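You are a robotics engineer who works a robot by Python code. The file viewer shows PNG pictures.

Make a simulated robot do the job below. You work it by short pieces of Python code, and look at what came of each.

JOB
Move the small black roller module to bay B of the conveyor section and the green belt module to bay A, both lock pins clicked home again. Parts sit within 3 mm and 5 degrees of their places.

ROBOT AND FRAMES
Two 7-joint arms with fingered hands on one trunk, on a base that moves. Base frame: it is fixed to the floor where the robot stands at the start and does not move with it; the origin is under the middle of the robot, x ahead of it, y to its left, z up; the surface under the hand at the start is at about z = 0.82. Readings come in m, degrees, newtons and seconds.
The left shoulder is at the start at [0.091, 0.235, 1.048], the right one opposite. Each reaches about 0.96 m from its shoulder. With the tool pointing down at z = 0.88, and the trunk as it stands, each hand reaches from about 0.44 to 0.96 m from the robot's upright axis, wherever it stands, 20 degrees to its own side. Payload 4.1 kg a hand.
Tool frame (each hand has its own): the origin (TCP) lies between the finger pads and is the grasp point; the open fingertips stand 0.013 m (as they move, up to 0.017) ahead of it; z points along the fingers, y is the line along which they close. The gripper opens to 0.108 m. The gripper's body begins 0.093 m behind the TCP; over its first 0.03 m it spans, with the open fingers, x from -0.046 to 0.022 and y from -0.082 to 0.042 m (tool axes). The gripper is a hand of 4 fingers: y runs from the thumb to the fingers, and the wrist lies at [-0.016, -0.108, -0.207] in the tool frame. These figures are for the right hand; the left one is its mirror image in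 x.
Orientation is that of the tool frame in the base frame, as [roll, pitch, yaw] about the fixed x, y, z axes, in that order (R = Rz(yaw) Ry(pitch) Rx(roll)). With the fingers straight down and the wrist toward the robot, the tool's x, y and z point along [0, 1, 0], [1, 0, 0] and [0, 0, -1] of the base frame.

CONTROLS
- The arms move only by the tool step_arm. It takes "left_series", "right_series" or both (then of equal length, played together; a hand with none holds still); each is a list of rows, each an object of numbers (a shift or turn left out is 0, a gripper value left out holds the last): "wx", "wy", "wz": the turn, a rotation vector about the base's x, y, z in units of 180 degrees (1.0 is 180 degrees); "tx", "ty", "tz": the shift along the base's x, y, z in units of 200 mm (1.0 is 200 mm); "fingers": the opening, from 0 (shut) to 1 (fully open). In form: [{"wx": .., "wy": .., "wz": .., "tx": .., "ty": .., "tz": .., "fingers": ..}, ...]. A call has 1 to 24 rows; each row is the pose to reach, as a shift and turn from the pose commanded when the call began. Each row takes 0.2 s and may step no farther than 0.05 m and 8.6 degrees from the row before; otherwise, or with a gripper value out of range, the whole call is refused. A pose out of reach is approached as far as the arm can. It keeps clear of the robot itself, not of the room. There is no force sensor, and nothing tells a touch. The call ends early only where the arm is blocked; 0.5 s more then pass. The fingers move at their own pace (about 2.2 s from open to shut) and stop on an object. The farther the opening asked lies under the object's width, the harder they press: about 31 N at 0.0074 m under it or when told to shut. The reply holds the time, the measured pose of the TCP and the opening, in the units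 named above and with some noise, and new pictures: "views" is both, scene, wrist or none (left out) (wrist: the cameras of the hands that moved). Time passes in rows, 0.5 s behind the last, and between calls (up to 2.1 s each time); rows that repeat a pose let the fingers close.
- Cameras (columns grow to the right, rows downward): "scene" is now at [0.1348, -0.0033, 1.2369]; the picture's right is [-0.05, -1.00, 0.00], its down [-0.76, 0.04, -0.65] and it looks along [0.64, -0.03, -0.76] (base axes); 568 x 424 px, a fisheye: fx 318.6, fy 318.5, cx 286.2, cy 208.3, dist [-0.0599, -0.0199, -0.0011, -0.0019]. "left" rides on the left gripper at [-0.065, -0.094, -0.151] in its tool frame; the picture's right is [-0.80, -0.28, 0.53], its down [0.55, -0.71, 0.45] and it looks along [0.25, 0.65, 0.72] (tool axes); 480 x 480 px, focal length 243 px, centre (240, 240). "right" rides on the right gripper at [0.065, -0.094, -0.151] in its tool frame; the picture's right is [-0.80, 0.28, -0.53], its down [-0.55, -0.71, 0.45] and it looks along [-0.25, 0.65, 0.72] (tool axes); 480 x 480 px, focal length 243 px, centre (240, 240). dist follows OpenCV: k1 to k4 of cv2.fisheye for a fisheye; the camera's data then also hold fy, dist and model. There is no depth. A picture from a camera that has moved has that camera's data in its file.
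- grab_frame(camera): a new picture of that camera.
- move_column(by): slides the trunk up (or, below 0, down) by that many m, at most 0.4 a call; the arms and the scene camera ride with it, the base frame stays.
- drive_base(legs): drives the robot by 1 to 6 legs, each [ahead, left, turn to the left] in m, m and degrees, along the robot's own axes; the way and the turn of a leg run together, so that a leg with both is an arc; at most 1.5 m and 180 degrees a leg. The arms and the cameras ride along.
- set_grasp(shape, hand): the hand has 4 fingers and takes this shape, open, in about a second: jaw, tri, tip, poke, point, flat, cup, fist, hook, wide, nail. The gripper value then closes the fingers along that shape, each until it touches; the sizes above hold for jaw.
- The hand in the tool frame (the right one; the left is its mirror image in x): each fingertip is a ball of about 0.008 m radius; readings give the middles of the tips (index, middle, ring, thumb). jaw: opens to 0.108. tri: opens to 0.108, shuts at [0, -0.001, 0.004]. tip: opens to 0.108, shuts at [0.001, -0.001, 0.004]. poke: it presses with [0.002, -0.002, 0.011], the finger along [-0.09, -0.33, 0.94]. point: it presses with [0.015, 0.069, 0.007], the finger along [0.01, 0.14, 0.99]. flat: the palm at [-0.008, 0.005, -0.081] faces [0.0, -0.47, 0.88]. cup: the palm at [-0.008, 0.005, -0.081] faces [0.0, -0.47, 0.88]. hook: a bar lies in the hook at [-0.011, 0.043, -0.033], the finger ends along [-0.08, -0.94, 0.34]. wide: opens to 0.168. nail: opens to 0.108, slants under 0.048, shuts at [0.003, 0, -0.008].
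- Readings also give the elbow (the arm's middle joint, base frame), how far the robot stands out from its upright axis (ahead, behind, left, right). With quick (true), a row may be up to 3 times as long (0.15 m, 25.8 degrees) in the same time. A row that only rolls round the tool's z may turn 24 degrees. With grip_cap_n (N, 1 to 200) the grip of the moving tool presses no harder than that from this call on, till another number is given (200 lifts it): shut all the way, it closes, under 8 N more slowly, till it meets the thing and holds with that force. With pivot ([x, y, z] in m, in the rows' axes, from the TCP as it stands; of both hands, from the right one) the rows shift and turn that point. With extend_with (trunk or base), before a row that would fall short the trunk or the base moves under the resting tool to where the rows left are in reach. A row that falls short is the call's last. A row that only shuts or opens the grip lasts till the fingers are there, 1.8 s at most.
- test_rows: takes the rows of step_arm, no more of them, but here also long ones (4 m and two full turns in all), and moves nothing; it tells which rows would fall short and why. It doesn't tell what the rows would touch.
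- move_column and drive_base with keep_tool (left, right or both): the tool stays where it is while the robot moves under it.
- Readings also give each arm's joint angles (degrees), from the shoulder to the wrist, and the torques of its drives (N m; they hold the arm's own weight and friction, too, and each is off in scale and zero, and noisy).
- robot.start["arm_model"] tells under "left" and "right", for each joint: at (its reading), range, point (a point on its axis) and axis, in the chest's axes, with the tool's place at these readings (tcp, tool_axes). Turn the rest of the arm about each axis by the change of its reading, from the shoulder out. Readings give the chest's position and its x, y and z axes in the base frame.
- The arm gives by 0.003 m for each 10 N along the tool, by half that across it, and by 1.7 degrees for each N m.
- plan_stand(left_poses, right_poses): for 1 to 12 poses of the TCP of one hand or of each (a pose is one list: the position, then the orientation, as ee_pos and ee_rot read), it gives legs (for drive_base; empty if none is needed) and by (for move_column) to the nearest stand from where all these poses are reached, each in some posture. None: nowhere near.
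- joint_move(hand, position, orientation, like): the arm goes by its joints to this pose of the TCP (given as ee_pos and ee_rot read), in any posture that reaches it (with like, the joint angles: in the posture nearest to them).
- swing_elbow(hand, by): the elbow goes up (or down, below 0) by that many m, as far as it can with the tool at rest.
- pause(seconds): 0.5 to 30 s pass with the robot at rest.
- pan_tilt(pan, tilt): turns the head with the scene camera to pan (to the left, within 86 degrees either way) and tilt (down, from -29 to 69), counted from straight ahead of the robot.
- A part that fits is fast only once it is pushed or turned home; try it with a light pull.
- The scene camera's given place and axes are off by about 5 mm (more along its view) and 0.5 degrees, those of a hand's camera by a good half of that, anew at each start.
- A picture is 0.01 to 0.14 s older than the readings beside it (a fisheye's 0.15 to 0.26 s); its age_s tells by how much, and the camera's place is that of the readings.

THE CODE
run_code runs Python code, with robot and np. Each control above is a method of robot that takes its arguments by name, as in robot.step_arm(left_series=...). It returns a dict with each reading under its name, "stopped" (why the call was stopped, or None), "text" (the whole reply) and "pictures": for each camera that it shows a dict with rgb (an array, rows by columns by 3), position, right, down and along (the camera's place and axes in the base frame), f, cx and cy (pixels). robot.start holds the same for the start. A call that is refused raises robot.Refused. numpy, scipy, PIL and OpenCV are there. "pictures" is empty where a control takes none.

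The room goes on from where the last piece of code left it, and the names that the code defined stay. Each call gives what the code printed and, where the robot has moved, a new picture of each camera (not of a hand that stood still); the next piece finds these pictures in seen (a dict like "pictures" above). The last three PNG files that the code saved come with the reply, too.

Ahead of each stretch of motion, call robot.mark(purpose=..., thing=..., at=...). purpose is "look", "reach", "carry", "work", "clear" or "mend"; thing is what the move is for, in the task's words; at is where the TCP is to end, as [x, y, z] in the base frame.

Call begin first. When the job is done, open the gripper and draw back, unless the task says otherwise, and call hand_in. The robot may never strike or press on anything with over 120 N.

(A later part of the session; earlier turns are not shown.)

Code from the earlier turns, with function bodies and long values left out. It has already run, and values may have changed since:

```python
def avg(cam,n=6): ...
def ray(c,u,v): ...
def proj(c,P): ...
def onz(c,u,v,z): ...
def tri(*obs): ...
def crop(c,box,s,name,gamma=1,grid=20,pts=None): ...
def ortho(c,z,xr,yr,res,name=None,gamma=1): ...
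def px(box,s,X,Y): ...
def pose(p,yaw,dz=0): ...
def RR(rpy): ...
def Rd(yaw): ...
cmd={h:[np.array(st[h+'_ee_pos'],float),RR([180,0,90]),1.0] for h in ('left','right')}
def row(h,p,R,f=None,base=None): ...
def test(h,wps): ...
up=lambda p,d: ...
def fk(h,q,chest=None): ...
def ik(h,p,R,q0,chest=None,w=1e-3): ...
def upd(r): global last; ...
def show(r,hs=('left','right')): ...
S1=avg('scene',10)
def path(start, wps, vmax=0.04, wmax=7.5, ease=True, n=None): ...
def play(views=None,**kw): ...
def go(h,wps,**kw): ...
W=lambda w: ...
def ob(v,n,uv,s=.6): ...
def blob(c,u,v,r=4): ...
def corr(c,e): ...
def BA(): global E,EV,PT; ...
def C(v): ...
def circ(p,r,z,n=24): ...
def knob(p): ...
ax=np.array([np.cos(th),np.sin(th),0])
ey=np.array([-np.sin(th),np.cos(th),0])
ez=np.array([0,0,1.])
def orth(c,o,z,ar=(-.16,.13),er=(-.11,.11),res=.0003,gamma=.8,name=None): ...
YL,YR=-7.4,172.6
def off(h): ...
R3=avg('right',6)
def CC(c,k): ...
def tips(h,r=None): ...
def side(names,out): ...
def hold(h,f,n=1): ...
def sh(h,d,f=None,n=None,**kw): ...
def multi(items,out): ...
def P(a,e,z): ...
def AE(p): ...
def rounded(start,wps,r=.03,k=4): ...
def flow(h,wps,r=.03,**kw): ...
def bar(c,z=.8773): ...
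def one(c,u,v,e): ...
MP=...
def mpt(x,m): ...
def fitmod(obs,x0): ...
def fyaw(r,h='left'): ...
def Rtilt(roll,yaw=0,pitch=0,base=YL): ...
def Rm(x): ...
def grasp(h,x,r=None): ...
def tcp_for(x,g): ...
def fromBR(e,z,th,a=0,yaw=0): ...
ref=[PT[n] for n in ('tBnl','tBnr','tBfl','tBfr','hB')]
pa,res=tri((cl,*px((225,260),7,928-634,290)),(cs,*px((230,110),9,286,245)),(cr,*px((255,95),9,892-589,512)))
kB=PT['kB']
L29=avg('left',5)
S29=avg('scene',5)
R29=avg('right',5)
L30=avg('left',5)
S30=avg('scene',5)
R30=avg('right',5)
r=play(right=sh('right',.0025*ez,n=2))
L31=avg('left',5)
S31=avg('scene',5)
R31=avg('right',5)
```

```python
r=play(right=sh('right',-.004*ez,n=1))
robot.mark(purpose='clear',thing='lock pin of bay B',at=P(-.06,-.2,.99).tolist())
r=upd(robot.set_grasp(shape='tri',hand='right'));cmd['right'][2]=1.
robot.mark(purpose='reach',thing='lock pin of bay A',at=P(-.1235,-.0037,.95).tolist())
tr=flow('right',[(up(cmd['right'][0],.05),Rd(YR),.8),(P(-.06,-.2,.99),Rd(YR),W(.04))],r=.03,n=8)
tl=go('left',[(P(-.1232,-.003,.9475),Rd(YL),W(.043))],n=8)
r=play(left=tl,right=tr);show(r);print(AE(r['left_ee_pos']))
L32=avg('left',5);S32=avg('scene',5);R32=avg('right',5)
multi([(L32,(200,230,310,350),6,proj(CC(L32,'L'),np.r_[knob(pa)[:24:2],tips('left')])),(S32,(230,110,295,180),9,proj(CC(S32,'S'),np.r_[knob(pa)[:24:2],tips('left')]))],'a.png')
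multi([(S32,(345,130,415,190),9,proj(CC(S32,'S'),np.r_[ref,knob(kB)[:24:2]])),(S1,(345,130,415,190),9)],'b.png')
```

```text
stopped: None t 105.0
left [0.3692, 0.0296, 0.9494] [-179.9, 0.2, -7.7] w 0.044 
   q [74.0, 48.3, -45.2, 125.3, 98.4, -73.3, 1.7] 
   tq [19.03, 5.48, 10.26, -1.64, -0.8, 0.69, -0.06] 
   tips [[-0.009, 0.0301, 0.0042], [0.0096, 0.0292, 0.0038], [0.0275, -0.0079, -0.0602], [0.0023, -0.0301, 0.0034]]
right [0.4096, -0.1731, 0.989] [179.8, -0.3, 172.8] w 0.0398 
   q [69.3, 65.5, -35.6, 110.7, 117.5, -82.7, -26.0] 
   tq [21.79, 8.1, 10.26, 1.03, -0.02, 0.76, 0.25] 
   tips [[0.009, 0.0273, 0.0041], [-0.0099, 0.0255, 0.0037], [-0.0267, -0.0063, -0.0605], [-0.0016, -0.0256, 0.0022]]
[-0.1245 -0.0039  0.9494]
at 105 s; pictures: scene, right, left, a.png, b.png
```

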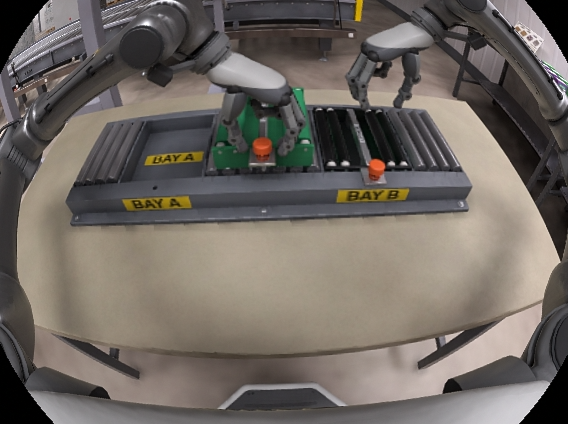

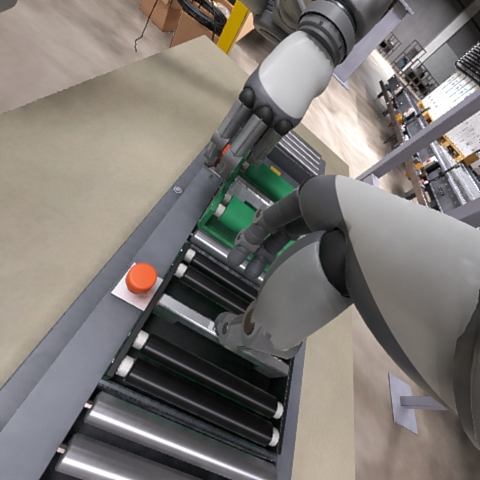

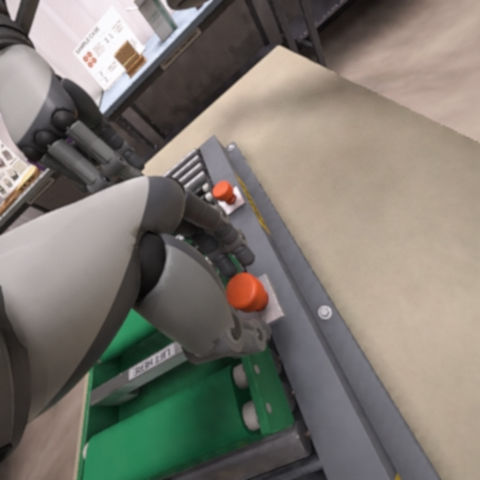

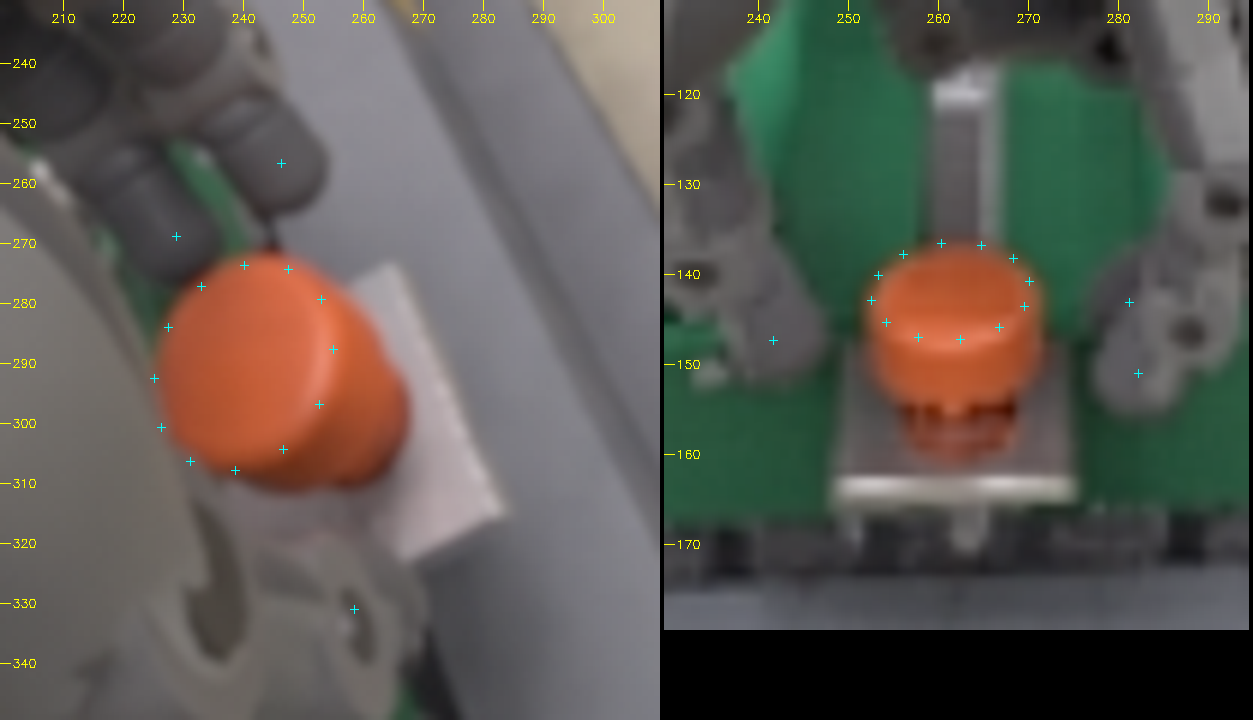

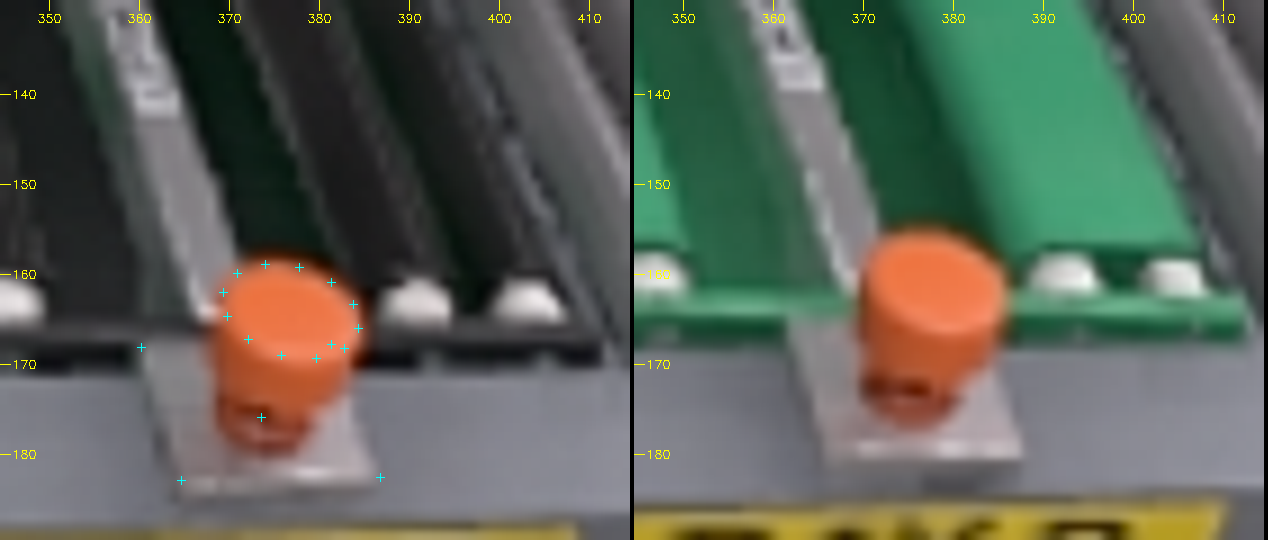

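```python
p=cmd['left'][0]+.0012*ax+.0008*ez
r=play(left=[(p,Rd(YL),W(.038)),(p,Rd(YL),W(.017)),(p,Rd(YL),W(.017))]);show(r,['left']);print(AE(r['left_ee_pos']))
assert r['left_width']>.0175
waitL=P(-.12,.37,.985)
robot.mark(purpose='carry',thing='lock pin of bay A, held aside',at=waitL.tolist())
t=go('left',[(up(p,.03),Rd(YL),W(.017))],n=4,ease=False)
t+=path(t[-1],rounded(t[-1],[(up(p,.065),Rd(YL),W(.017)),(waitL,Rd(YL),W(.017))],.03),n=13,ease=True)
r=play(left=t)
gG=P(-.0005,-.004,.9297)
robot.mark(purpose='reach',thing='green belt module',at=gG.tolist())
r=play(right=flow('right',[(up(gG,.06),Rd(YR),W(.022)),(up(gG,.026),Rd(YR),W(.022))],r=.03,n=9));show(r);print(off('right'),AE(r['right_ee_pos']),AE(r['right_elbow']))
L33=avg('left',5);S33=avg('scene',5);R33=avg('right',6)
multi([(R33,(0,150,350,480),4)],'a.png')
multi([(S33,(100,70,330,200),6)],'b.png')
```

```text
stopped: None t 106.9
left [0.3724, 0.0299, 0.95] [-179.8, 0.1, -7.7] w 0.0201 
   q [74.1, 48.2, -45.2, 125.1, 98.4, -73.4, 1.5] 
   tq [20.21, 4.74, 9.89, -1.21, -0.77, 0.85, 0.02] 
   tips [[-0.0099, 0.0173, 0.0036], [0.0095, 0.0174, 0.0029], [0.0272, -0.0078, -0.0644], [-0.0003, -0.0179, 0.0018]]
[-0.1214 -0.0032  0.95  ]
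stopped: None t 114.6
left [0.4221, 0.398, 0.9855] [-179.9, 0.2, -7.7] w 0.0177 
   q [48.8, 87.7, -19.1, 107.8, 131.9, -90.3, -47.6] 
   tq [13.47, 11.86, 10.26, -1.39, -0.1, 0.43, 0.02] 
   tips [[-0.0104, 0.0165, 0.0051], [0.0087, 0.0159, 0.0039], [0.0271, -0.0041, -0.071], [0.0017, -0.0191, 0.0021]]
right [0.4941, 0.0122, 0.956] [179.9, -0.2, 172.8] w 0.0199 
   q [80.4, 40.7, -48.6, 97.7, 102.4, -76.3, -17.2] 
   tq [25.87, 5.55, 10.53, 2.01, -0.12, 0.64, 0.25] 
   tips [[0.0097, 0.0179, 0.0042], [-0.0091, 0.019, 0.0034], [-0.0268, -0.0078, -0.0603], [-0.0002, -0.0192, 0.0032]]
[-0.0019  0.0013 -0.0003] [ 0.0016 -0.005   0.956 ] [-0.1761 -0.3814  1.0551]
at 115 s; pictures: scene, right, left, a.png, b.png
```

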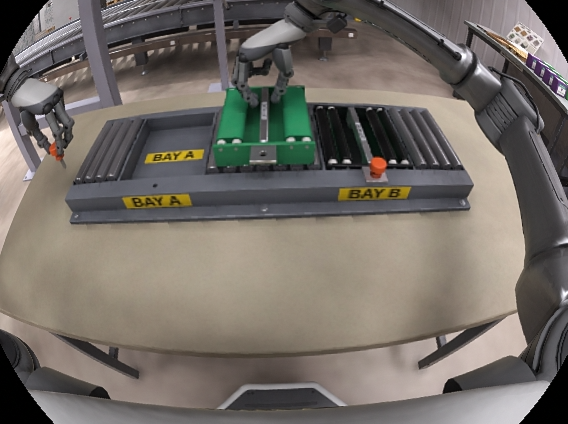

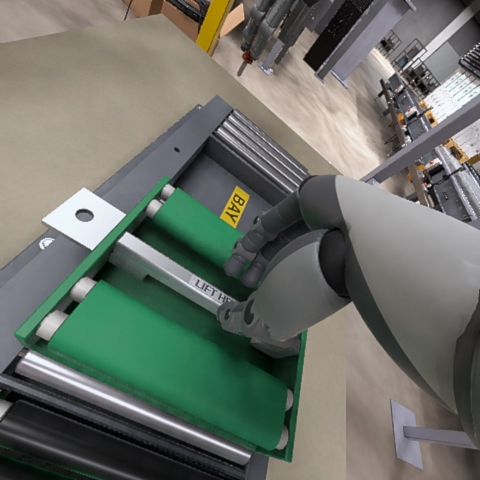

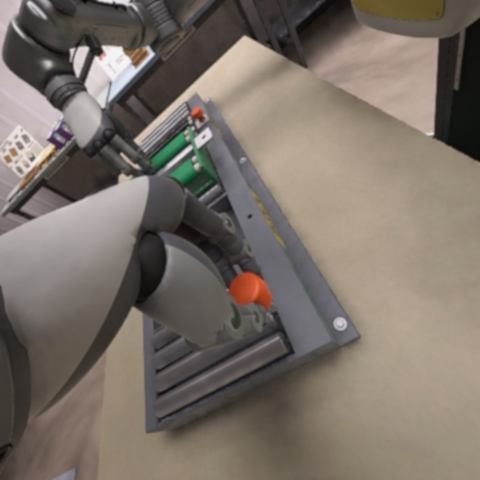

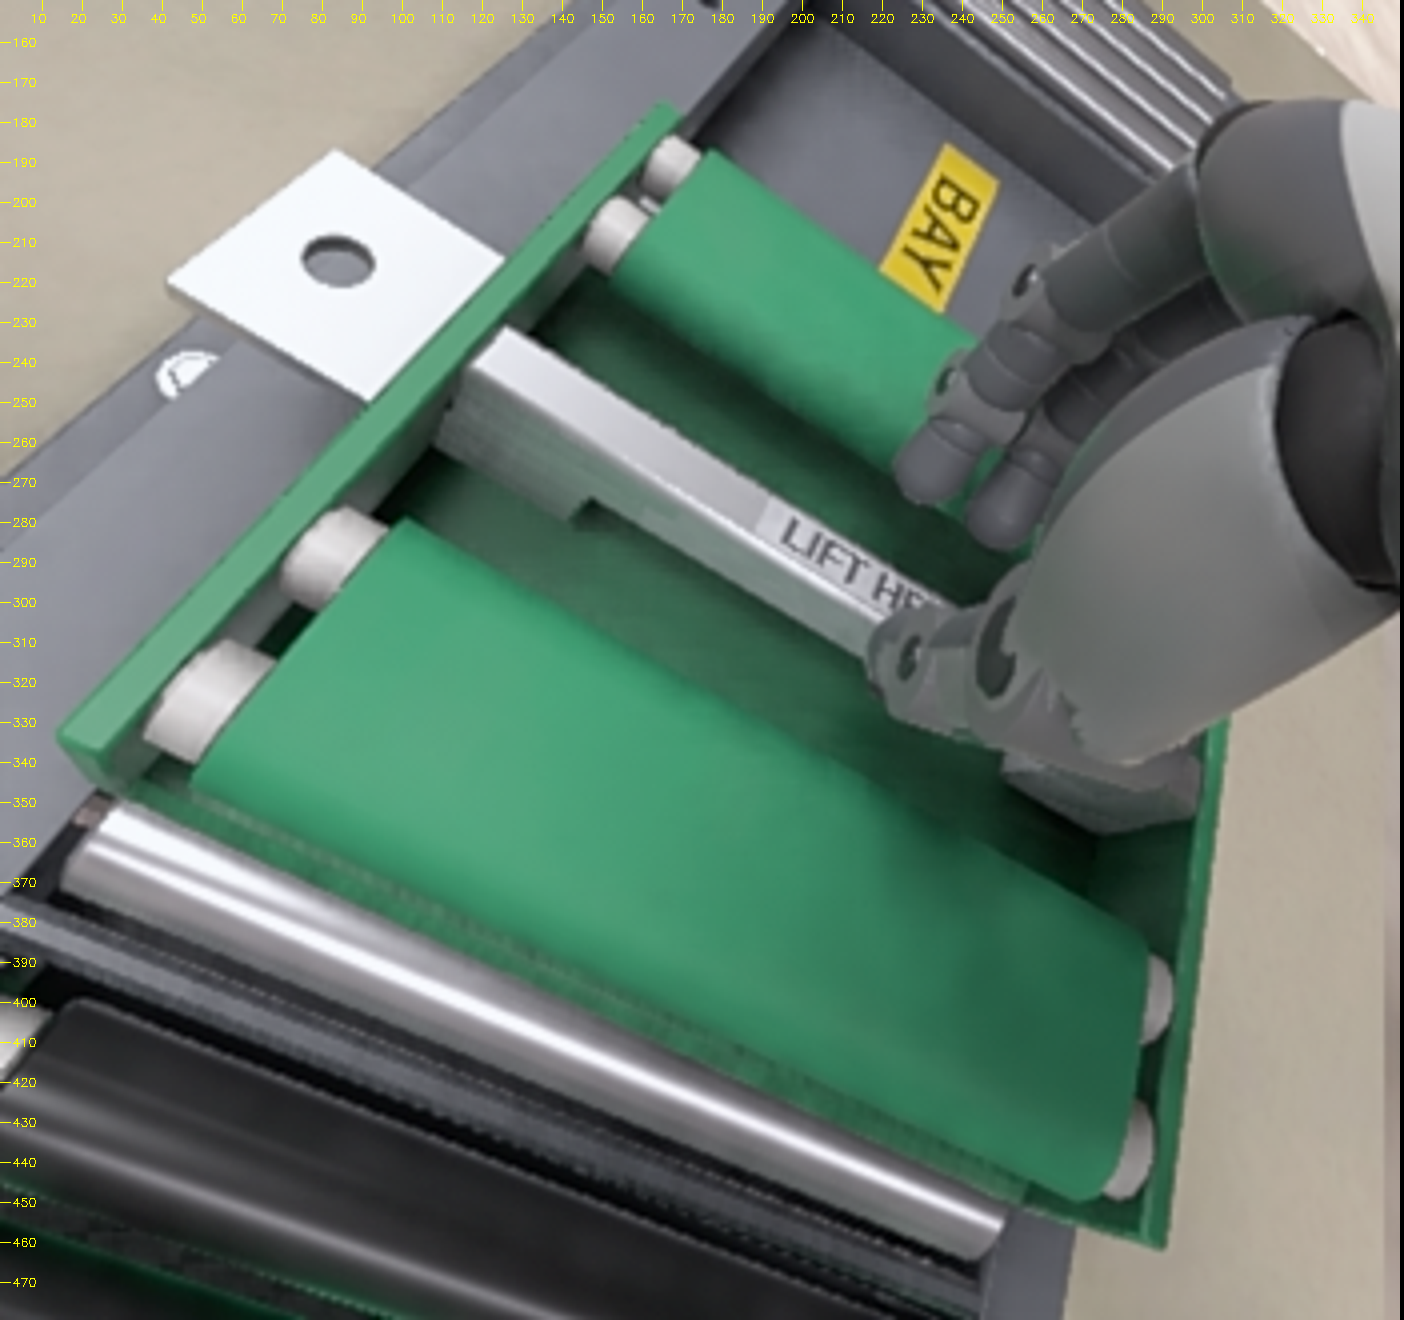

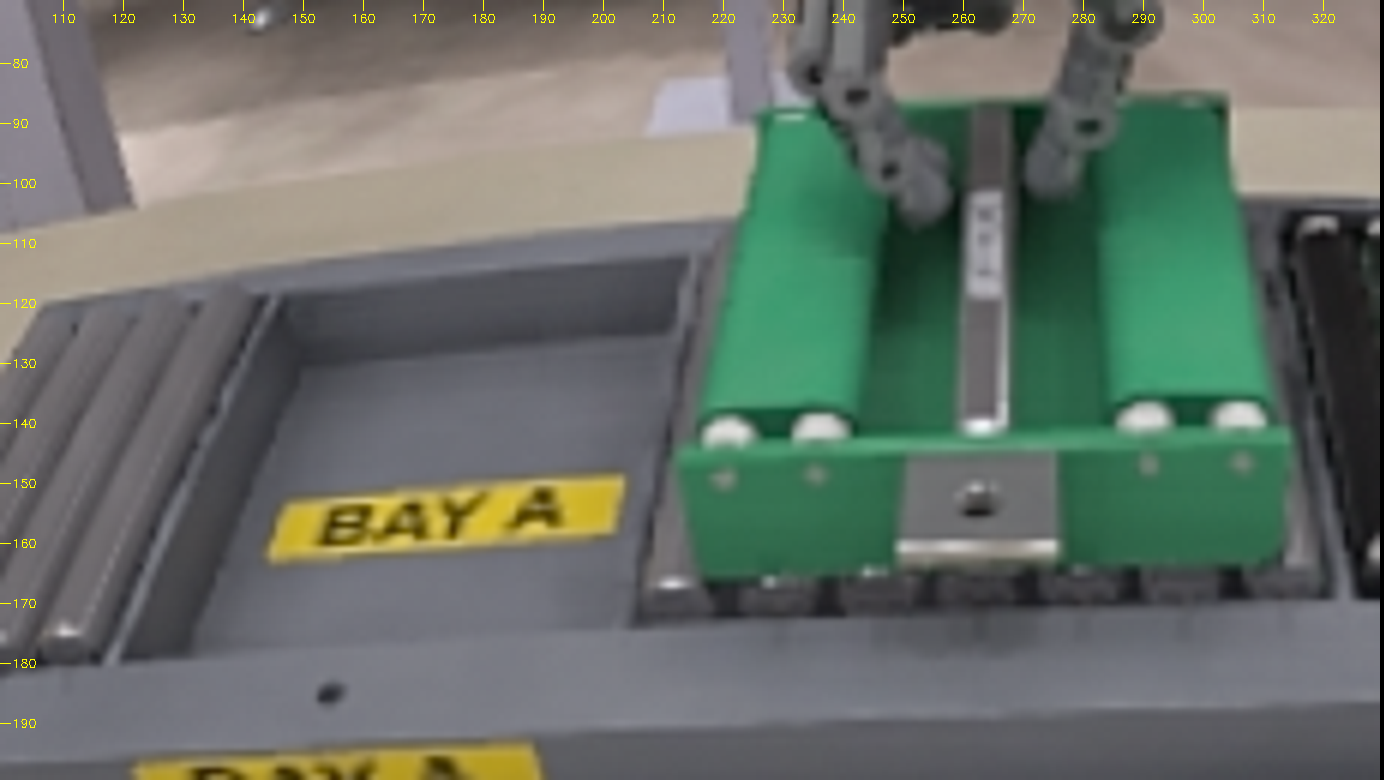

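```python
c=CC(R33,'R');b=(0,150)
oR_=[(c,n,px(b,4,*xy)) for n,xy in dict(tnl=(335,148),tnr=(165,278),tfr=(369,402),tfl=(505,260),h=(338,261),bnl=(505,325),bnr=(463,368),wnr=(56,735),wnri=(100,752),wfr=(1167,1249),wnl=(662,100)).items()]
c=CC(S33,'S');b=(100,70)
oS_=[(c,n,px(b,6,*xy)) for n,xy in dict(tnl=(897,546),tnr=(1060,544),h=(977,497),wnl=(678,459),wnr=(1292,437),wfr=(1227,94),wfl=(759,109),unl=(698,577)).items()]
xG=fitmod(oR_+oS_,[0,-.004,.93,0,0,0]);fitmod(oR_,xG);fitmod(oS_,xG)
for xy in ((281,296),(692,258),(122,660),(628,627),(331,693)): print(xy,AE(onz(c,*px(b,6,*xy),.8705)))
hA,res=tri((CC(R33,'R'),*blob({'rgb':255-R33['rgb']},176,150)),(CC(S33,'S'),*px(b,6,331,693)),(CC(L33,'L'),*blob({'rgb':255-L33['rgb']},250,216)));print(AE(hA),res)
```

```text
pose a,e,z,roll,pitch,yaw [ 0.0008 -0.006   0.9283  0.5791  0.1554 -0.9901] 
 res [('tnl', [-0.1, -0.3]), ('tnr', [-1.2, 0.6]), ('tfr', [0.1, 0.5]), ('tfl', [0.8, -0.0]), ('h', [0.1, 0.0]), ('bnl', [-0.3, -0.1]), ('bnr', [0.3, 0.1]), ('wnr', [0.1, -2.1]), ('wnri', [0.3, -1.1]), ('wfr', [0.1, -0.4]), ('wnl', [-0.5, 0.3]), ('tnl', [0.9, -0.6]), ('tnr', [0.6, -0.8]), ('h', [1.2, 0.4]), ('wnl', [1.3, -0.6]), ('wnr', [-0.3, 1.1]), ('wfr', [0.6, 0.4]), ('wfl', [2.0, -0.5]), ('unl', [1.5, -0.0])]
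pose a,e,z,roll,pitch,yaw [ 0.0011 -0.0064  0.9286  0.7336  0.4785 -0.9227] 
 res [('tnl', [-0.1, -0.6]), ('tnr', [-1.5, 0.6]), ('tfr', [0.2, 0.8]), ('tfl', [1.0, -0.0]), ('h', [0.1, 0.0]), ('bnl', [-0.1, 0.0]), ('bnr', [0.4, 0.3]), ('wnr', [-0.2, -1.1]), ('wnri', [0.2, -0.1]), ('wfr', [0.0, 0.0]), ('wnl', [-0.2, -0.1])]
pose a,e,z,roll,pitch,yaw [-0.0059 -0.0043  0.933   0.1824  0.6066 -0.6053] 
 res [('tnl', [-0.1, -0.4]), ('tnr', [0.1, -0.9]), ('h', [0.4, 0.4]), ('wnl', [-0.4, -0.1]), ('wnr', [-0.3, 0.5]), ('wfr', [-0.2, -0.1]), ('wfl', [0.3, -0.2]), ('unl', [0.2, 0.9])]
(281, 296) [0.0981 0.273  0.8705]
(692, 258) [0.0938 0.1062 0.8705]
(122, 660) [-0.1011  0.2702  0.8705]
(628, 627) [-0.1021  0.1011  0.8705]
(331, 693) [-0.122   0.1898  0.8705]
[-0.121   0.1899  0.8695] [array([ 0. , -0.3]), array([ 0.2, -0. ]), array([0.1, 0.1])]
at 115 s; pictures: none, as the robot has not moved
```

```python
Rg=Rtilt(0,-1.0,base=YR)
t=go('right',[(P(-.001,-.0058,.938),Rg,W(.022)),(P(-.001,-.0058,.930),Rg,W(.017)),(P(-.001,-.0058,.9235),Rg,W(.015))],n=7)
r=play(right=t);show(r,['right']);print(off('right'),AE(r['right_ee_pos']))
r=play(right=hold('right',W(.0035),2));show(r,['right']);print(off('right'),AE(r['right_ee_pos']))
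R34=avg('right',5)
robot.mark(purpose='carry',thing='green belt module, to bay A',at=P(0,.19,.875).tolist())
r=play(right=sh('right',.017*ez,n=5));show(r,['right']);print(off('right'),AE(r['right_ee_pos']),fyaw(r,'right'))
R35=avg('right',5);S35=avg('scene',5)
multi([(R34,(0,130,350,480),2),(R35,(0,130,350,480),2)],'a.png')
multi([(S35,(190,65,330,185),7)],'b.png')
```

```text
stopped: None t 116.5
right [0.4919, 0.0124, 0.9263] [179.8, 0.1, 171.6] w 0.0157 
   q [77.5, 40.9, -49.8, 100.2, 99.2, -73.8, -16.1] 
   tq [21.61, 6.45, 9.16, 2.18, -0.1, 0.05, 0.1] 
   tips [[0.0087, 0.0155, 0.0042], [-0.0093, 0.0137, 0.0035], [-0.0277, -0.0075, -0.0599], [-0.0008, -0.0173, 0.0028]]
[-0.0005 -0.0006 -0.0028] [-0.0006 -0.0051  0.9263]
stopped: None t 117.8
right [0.492, 0.0105, 0.9241] [179.8, 0.1, 171.4] w 0.0105 
   q [77.4, 41.0, -49.9, 100.2, 99.1, -73.7, -15.9] 
   tq [24.19, 5.81, 8.53, 2.85, 0.22, 0.14, 0.09] 
   tips [[0.0103, 0.0134, 0.0038], [-0.0075, 0.0127, 0.0024], [-0.027, -0.0073, -0.0652], [0.0007, -0.0111, 0.002]]
[-0.0006  0.0013 -0.0006] [-0.0003 -0.007   0.9241]
stopped: None t 119.3
right [0.4916, 0.0119, 0.9397] [180.0, 0.0, 171.7] w 0.0094 
   q [78.8, 41.1, -49.1, 99.7, 100.3, -75.0, -15.5] 
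   tq [31.06, 7.41, 15.65, 2.69, -0.32, 1.83, 0.29] 
   tips [[0.0082, 0.0135, 0.0037], [-0.0102, 0.0113, 0.003], [-0.027, -0.004, -0.0713], [0.0007, -0.0111, 0.002]]
[-0.0002 -0.0001  0.0008] [-0.0009 -0.0057  0.9397] -6.8
at 119 s; pictures: scene, right, a.png, b.png
```

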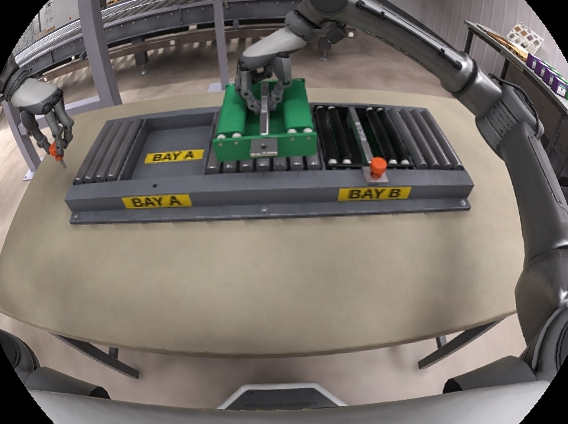

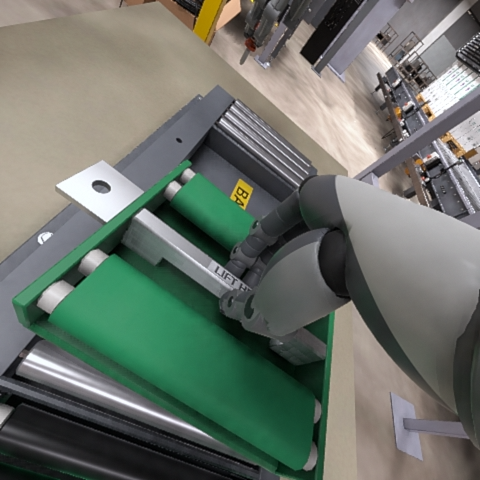

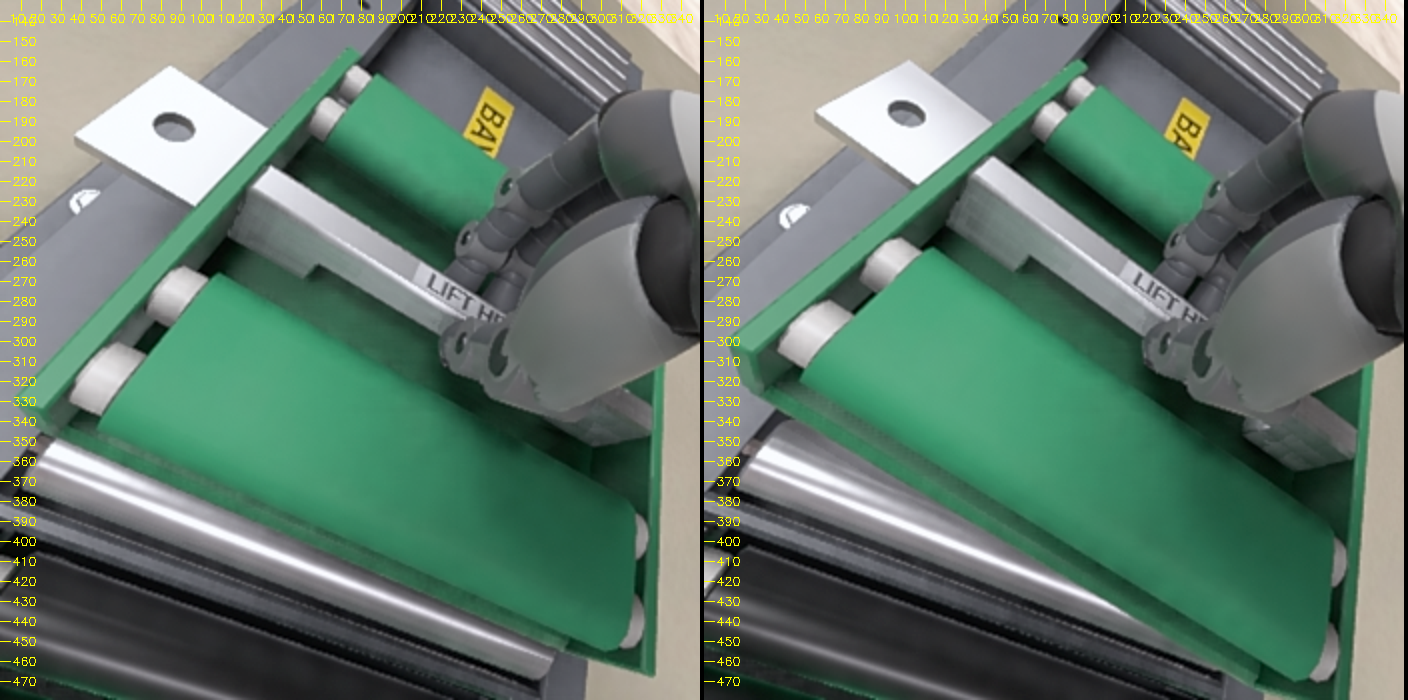

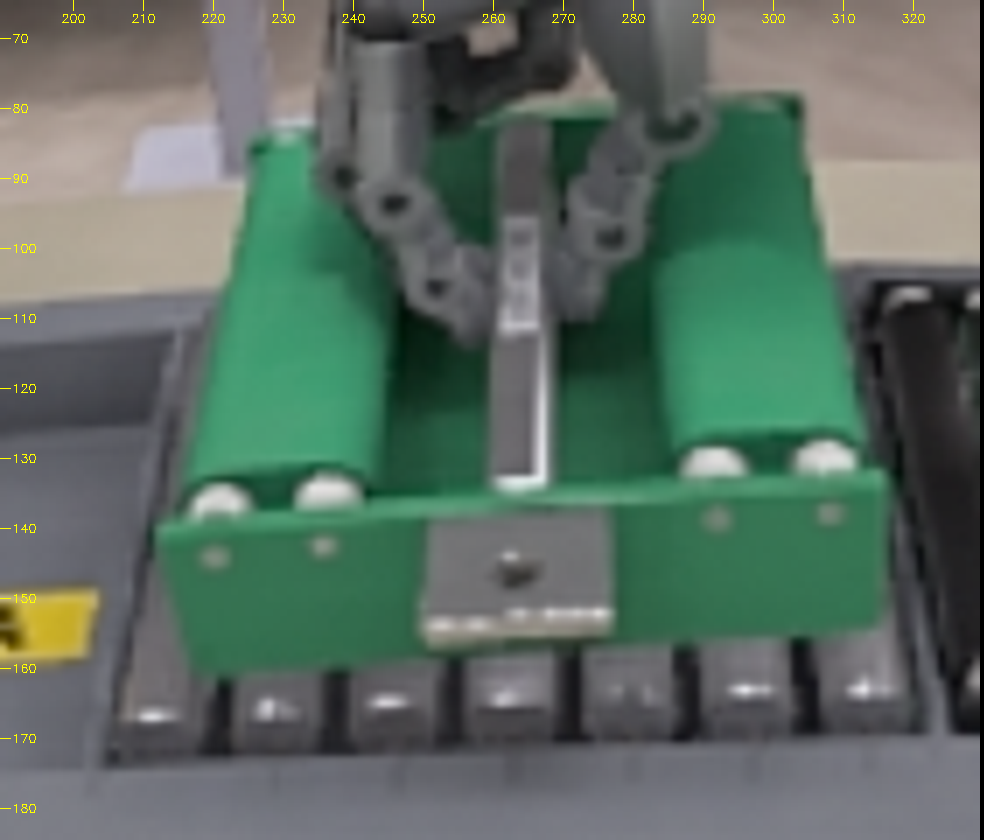

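```python
t=go('right',[(P(-.001,.1905,.9405),Rtilt(0,-.3,base=YR),0.)],n=13)
t=[(p,R_,0. if i<7 else W(.0052)) for i,(p,R_,_) in enumerate(t)]
r=play(right=t);show(r,['right']);print(off('right'),AE(r['right_ee_pos']),fyaw(r,'right'),AE(r['right_elbow']))
R36=avg('right',5);S36=avg('scene',5);L36=avg('left',5)
multi([(R36,(0,130,350,480),4)],'a.png')
multi([(S36,(90,70,230,200),8)],'b.png')
multi([(L36,(160,130,280,260),7)],'c.png')
```

```text
stopped: None t 123.1
right [0.516, 0.206, 0.9409] [-180.0, -0.1, 172.0] w 0.0082 
   q [89.7, 17.3, -55.6, 79.7, 93.2, -70.4, -11.0] 
   tq [32.53, 7.37, 14.61, 3.03, -0.46, 1.74, 0.31] 
   tips [[0.0093, 0.012, 0.0055], [-0.01, 0.0125, 0.0047], [-0.027, -0.004, -0.0713], [-0.0001, -0.0128, 0.0024]]
[ 0.0007  0.0004 -0.0004] [-0.0017  0.19    0.9409] 1.5 [-0.1487 -0.2165  1.0633]
at 123 s; pictures: scene, right, a.png, b.png, c.png
```

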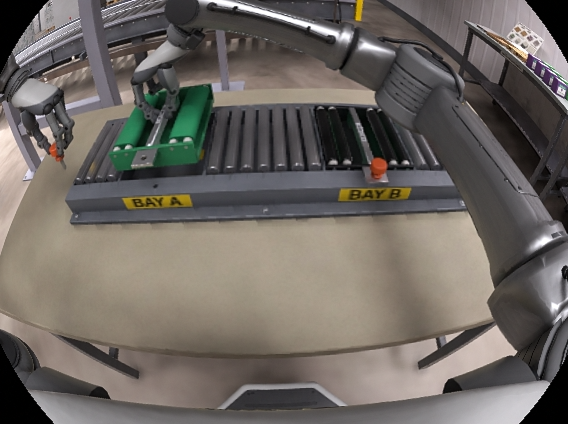

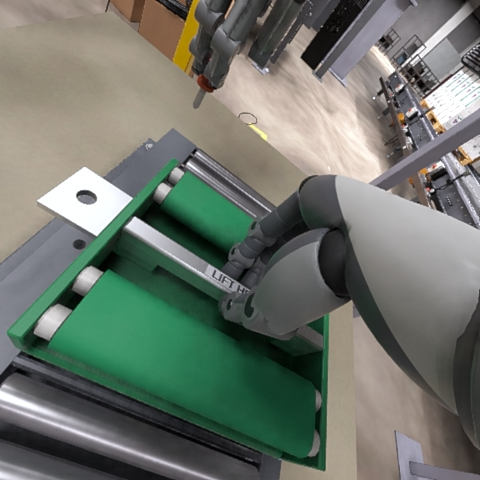

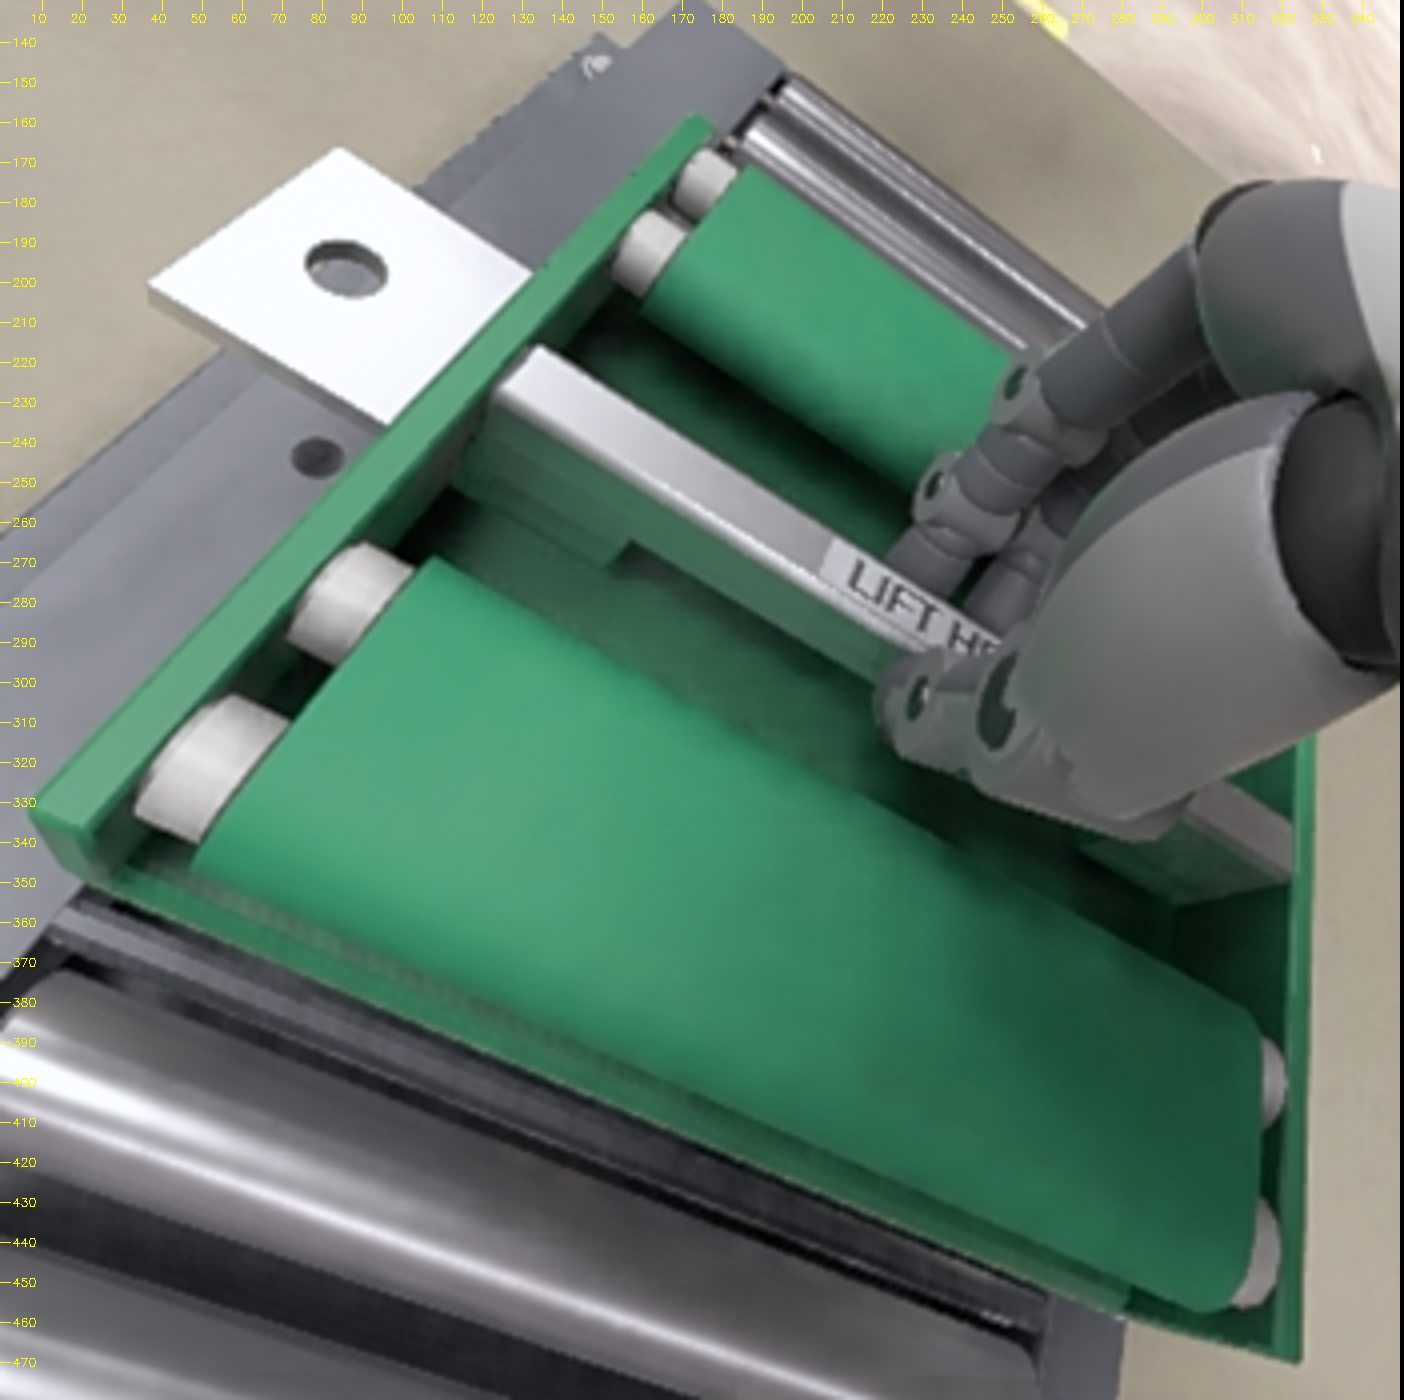

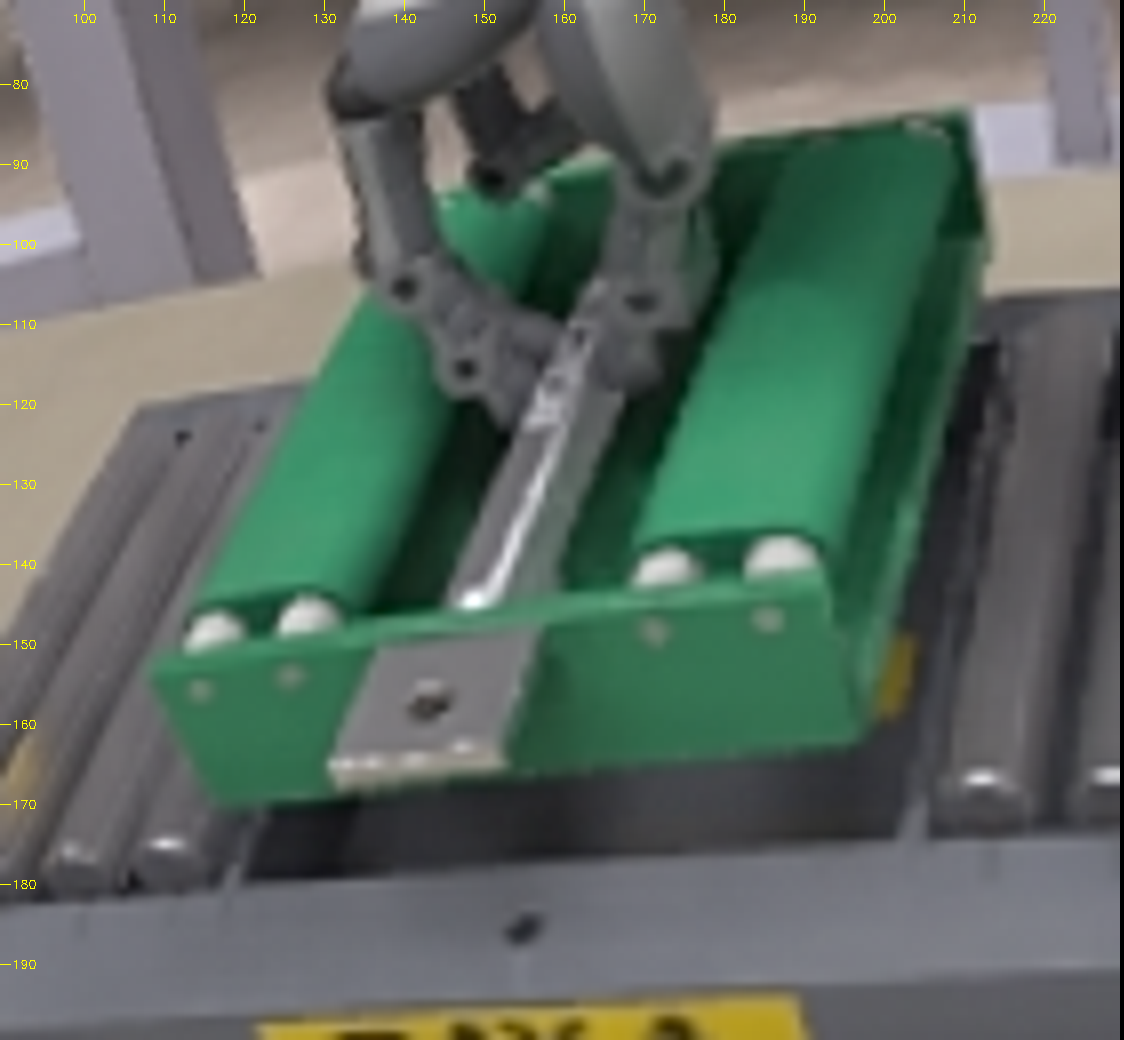

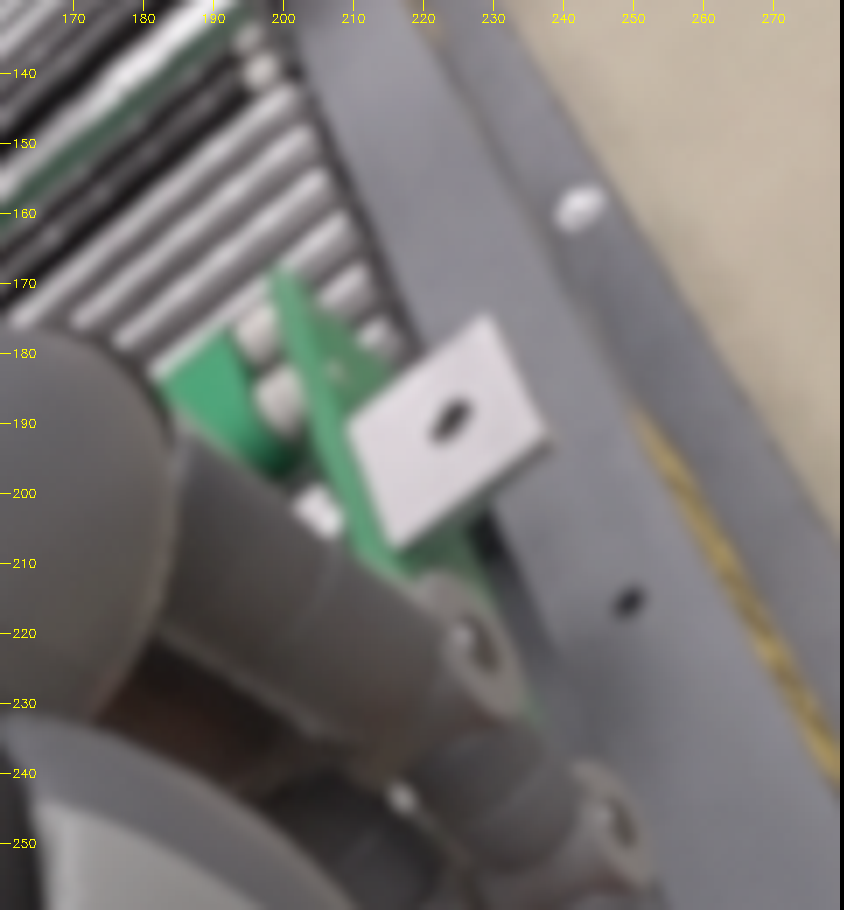

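```python
c=CC(R36,'R');b=(0,130)
oR_=[(c,n,px(b,4,*xy)) for n,xy in dict(tnl=(340,146),tnr=(147,285),tfr=(388,427),tfl=(534,273),h=(346,269),bnl=(540,345),bnr=(492,393),wnr=(30,812),wnri=(83,828),wfr=(1302,1362),wnl=(695,111)).items()]
print('hole A seen',AE(onz(c,*px(b,4,318,457),.8700)))
c=CC(S36,'S');b=(90,70)
oS_=[(c,n,px(b,8,*xy)) for n,xy in dict(tnl=(329,768),tnr=(504,748),h=(430,703),wnl=(150,672),wnr=(826,580),wfr=(968,107),unl=(220,806),unr=(858,738)).items()]
print('hole A seen',AE(onz(c,*px(b,8,523,929),.8700)))
c=CC(L36,'L');b=(160,130)
oL_=[(c,n,px(b,7,*xy)) for n,xy in dict(tnr=(487,312),tnl=(551,433),tfl=(396,552),tfr=(345,425),h=(451,421)).items()]
print('hole A seen',AE(onz(c,*px(b,7,629,602),.8700)))
for o in (oR_,oS_,oR_+oL_,oR_+oL_+oS_):
    x=fitmod(o,[0,.19,.94,0,0,0])
    print([ (n,AE(mpt(x,MP[n])[0])) for n in ('unl','unr','ufl','ufr')])
```

```text
hole A seen [-0.1204  0.1912  0.87  ]
hole A seen [-0.1217  0.1906  0.87  ]
hole A seen [-0.1213  0.1903  0.87  ]
pose a,e,z,roll,pitch,yaw [ 0.0014  0.1904  0.9401 -0.3485  0.5383 -0.4003] 
 res [('tnl', [-0.3, -0.5]), ('tnr', [-1.2, 0.2]), ('tfr', [0.2, 0.9]), ('tfl', [0.9, 0.4]), ('h', [0.4, 0.3]), ('bnl', [-0.9, -0.0]), ('bnr', [0.6, -0.2]), ('wnr', [-0.2, -1.8]), ('wnri', [0.5, 0.3]), ('wfr', [-0.0, 0.2]), ('wnl', [-0.4, -0.3])]
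[('unl', array([-0.0985,  0.2708,  0.8956])), ('unr', array([-0.0996,  0.1108,  0.8965])), ('ufl', array([0.1015, 0.2694, 0.8937])), ('ufr', array([0.1004, 0.1094, 0.8947]))]
pose a,e,z,roll,pitch,yaw [-0.0021  0.1894  0.9428 -1.7702 -1.2369 -0.3648] 
 res [('tnl', [-0.1, -0.5]), ('tnr', [-0.3, -0.5]), ('h', [0.5, -0.5]), ('wnl', [0.1, -0.2]), ('wnr', [-0.8, 0.7]), ('wfr', [-0.4, -0.5]), ('unl', [0.1, 0.7]), ('unr', [0.9, 1.1])]
[('unl', array([-0.1006,  0.2686,  0.8932])), ('unr', array([-0.1017,  0.1086,  0.8981])), ('ufl', array([0.0994, 0.2673, 0.8975])), ('ufr', array([0.0982, 0.1074, 0.9024]))]
pose a,e,z,roll,pitch,yaw [ 0.0012  0.1904  0.9401 -0.3503  0.4393 -0.3923] 
 res [('tnl', [-0.5, -0.5]), ('tnr', [-1.4, 0.2]), ('tfr', [-0.0, 0.8]), ('tfl', [0.6, 0.4]), ('h', [0.2, 0.3]), ('bnl', [-1.1, -0.1]), ('bnr', [0.4, -0.3]), ('wnr', [-0.4, -2.1]), ('wnri', [0.3, 0.0]), ('wfr', [-0.0, -0.0]), ('wnl', [-0.6, -0.3]), ('tnr', [-0.4, 1.1]), ('tnl', [-1.7, 0.6]), ('tfl', [-1.5, 0.2]), ('tfr', [-0.2, 0.8]), ('h', [-0.7, 0.8])]
[('unl', array([-0.0986,  0.2708,  0.8954])), ('unr', array([-0.0997,  0.1109,  0.8963])), ('ufl', array([0.1014, 0.2695, 0.8938])), ('ufr', array([0.1003, 0.1095, 0.8948]))]
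pose a,e,z,roll,pitch,yaw [ 0.0011  0.1906  0.9398 -0.8153  0.3868 -0.3636] 
 res [('tnl', [-0.7, -0.1]), ('tnr', [-1.5, 0.3]), ('tfr', [-0.2, 0.8]), ('tfl', [0.4, 0.7]), ('h', [0.0, 0.5]), ('bnl', [-1.4, 0.0]), ('bnr', [0.2, -0.2]), ('wnr', [-0.5, -2.4]), ('wnri', [0.2, -0.3]), ('wfr', [0.5, -0.2]), ('wnl', [-1.1, 0.3]), ('tnr', [-0.2, 1.2]), ('tnl', [-1.4, 0.8]), ('tfl', [-1.2, 0.4]), ('tfr', [-0.0, 0.9]), ('h', [-0.5, 0.9]), ('tnl', [-0.4, -2.4]), ('tnr', [-0.6, -2.1]), ('h', [0.3, -2.0]), ('wnl', [-0.1, -1.8]), ('wnr', [-1.0, 0.2]), ('wfr', [-0.3, 1.8]), ('unl', [-0.7, -0.4]), ('unr', [0.2, 1.0])]
[('unl', array([-0.0987,  0.2705,  0.8944])), ('unr', array([-0.0997,  0.1106,  0.8966])), ('ufl', array([0.1013, 0.2693, 0.893 ])), ('ufr', array([0.1003, 0.1093, 0.8953]))]
at 123 s; pictures: none, as the robot has not moved
```

```python
f=cmd['right'][2];Rg=Rtilt(0,.1,base=YR);p1=cmd['right'][0]-.0007*ax+.0004*ey
t=go('right',[(up(p1,-.012),Rg,f),(up(p1,-.034),Rg,f)],n=8)
t=[(p,R_,f) for p,R_,_ in t]
r=play(right=t);show(r,['right']);print(off('right'),AE(r['right_ee_pos']),fyaw(r,'right'))
R37=avg('right',5);S37=avg('scene',5)
multi([(R36,(0,130,350,480),2),(R37,(0,130,350,480),2)],'a.png')
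multi([(S37,(90,70,230,200),7)],'b.png')
```

```text
stopped: None t 125.2
right [0.5164, 0.207, 0.9067] [-179.9, -0.1, 172.5] w 0.0091 
   q [86.8, 16.6, -57.0, 80.6, 91.2, -68.6, -11.7] 
   tq [32.33, 6.16, 14.57, 3.68, -0.43, 1.79, 0.43] 
   tips [[0.0098, 0.0126, 0.0037], [-0.0095, 0.0123, 0.0042], [-0.027, -0.004, -0.0713], [-0.0001, -0.0128, 0.0024]]
[-0.0003 -0.0001 -0.0002] [-0.0014  0.191   0.9067] -0.9
at 125 s; pictures: scene, right, a.png, b.png
```

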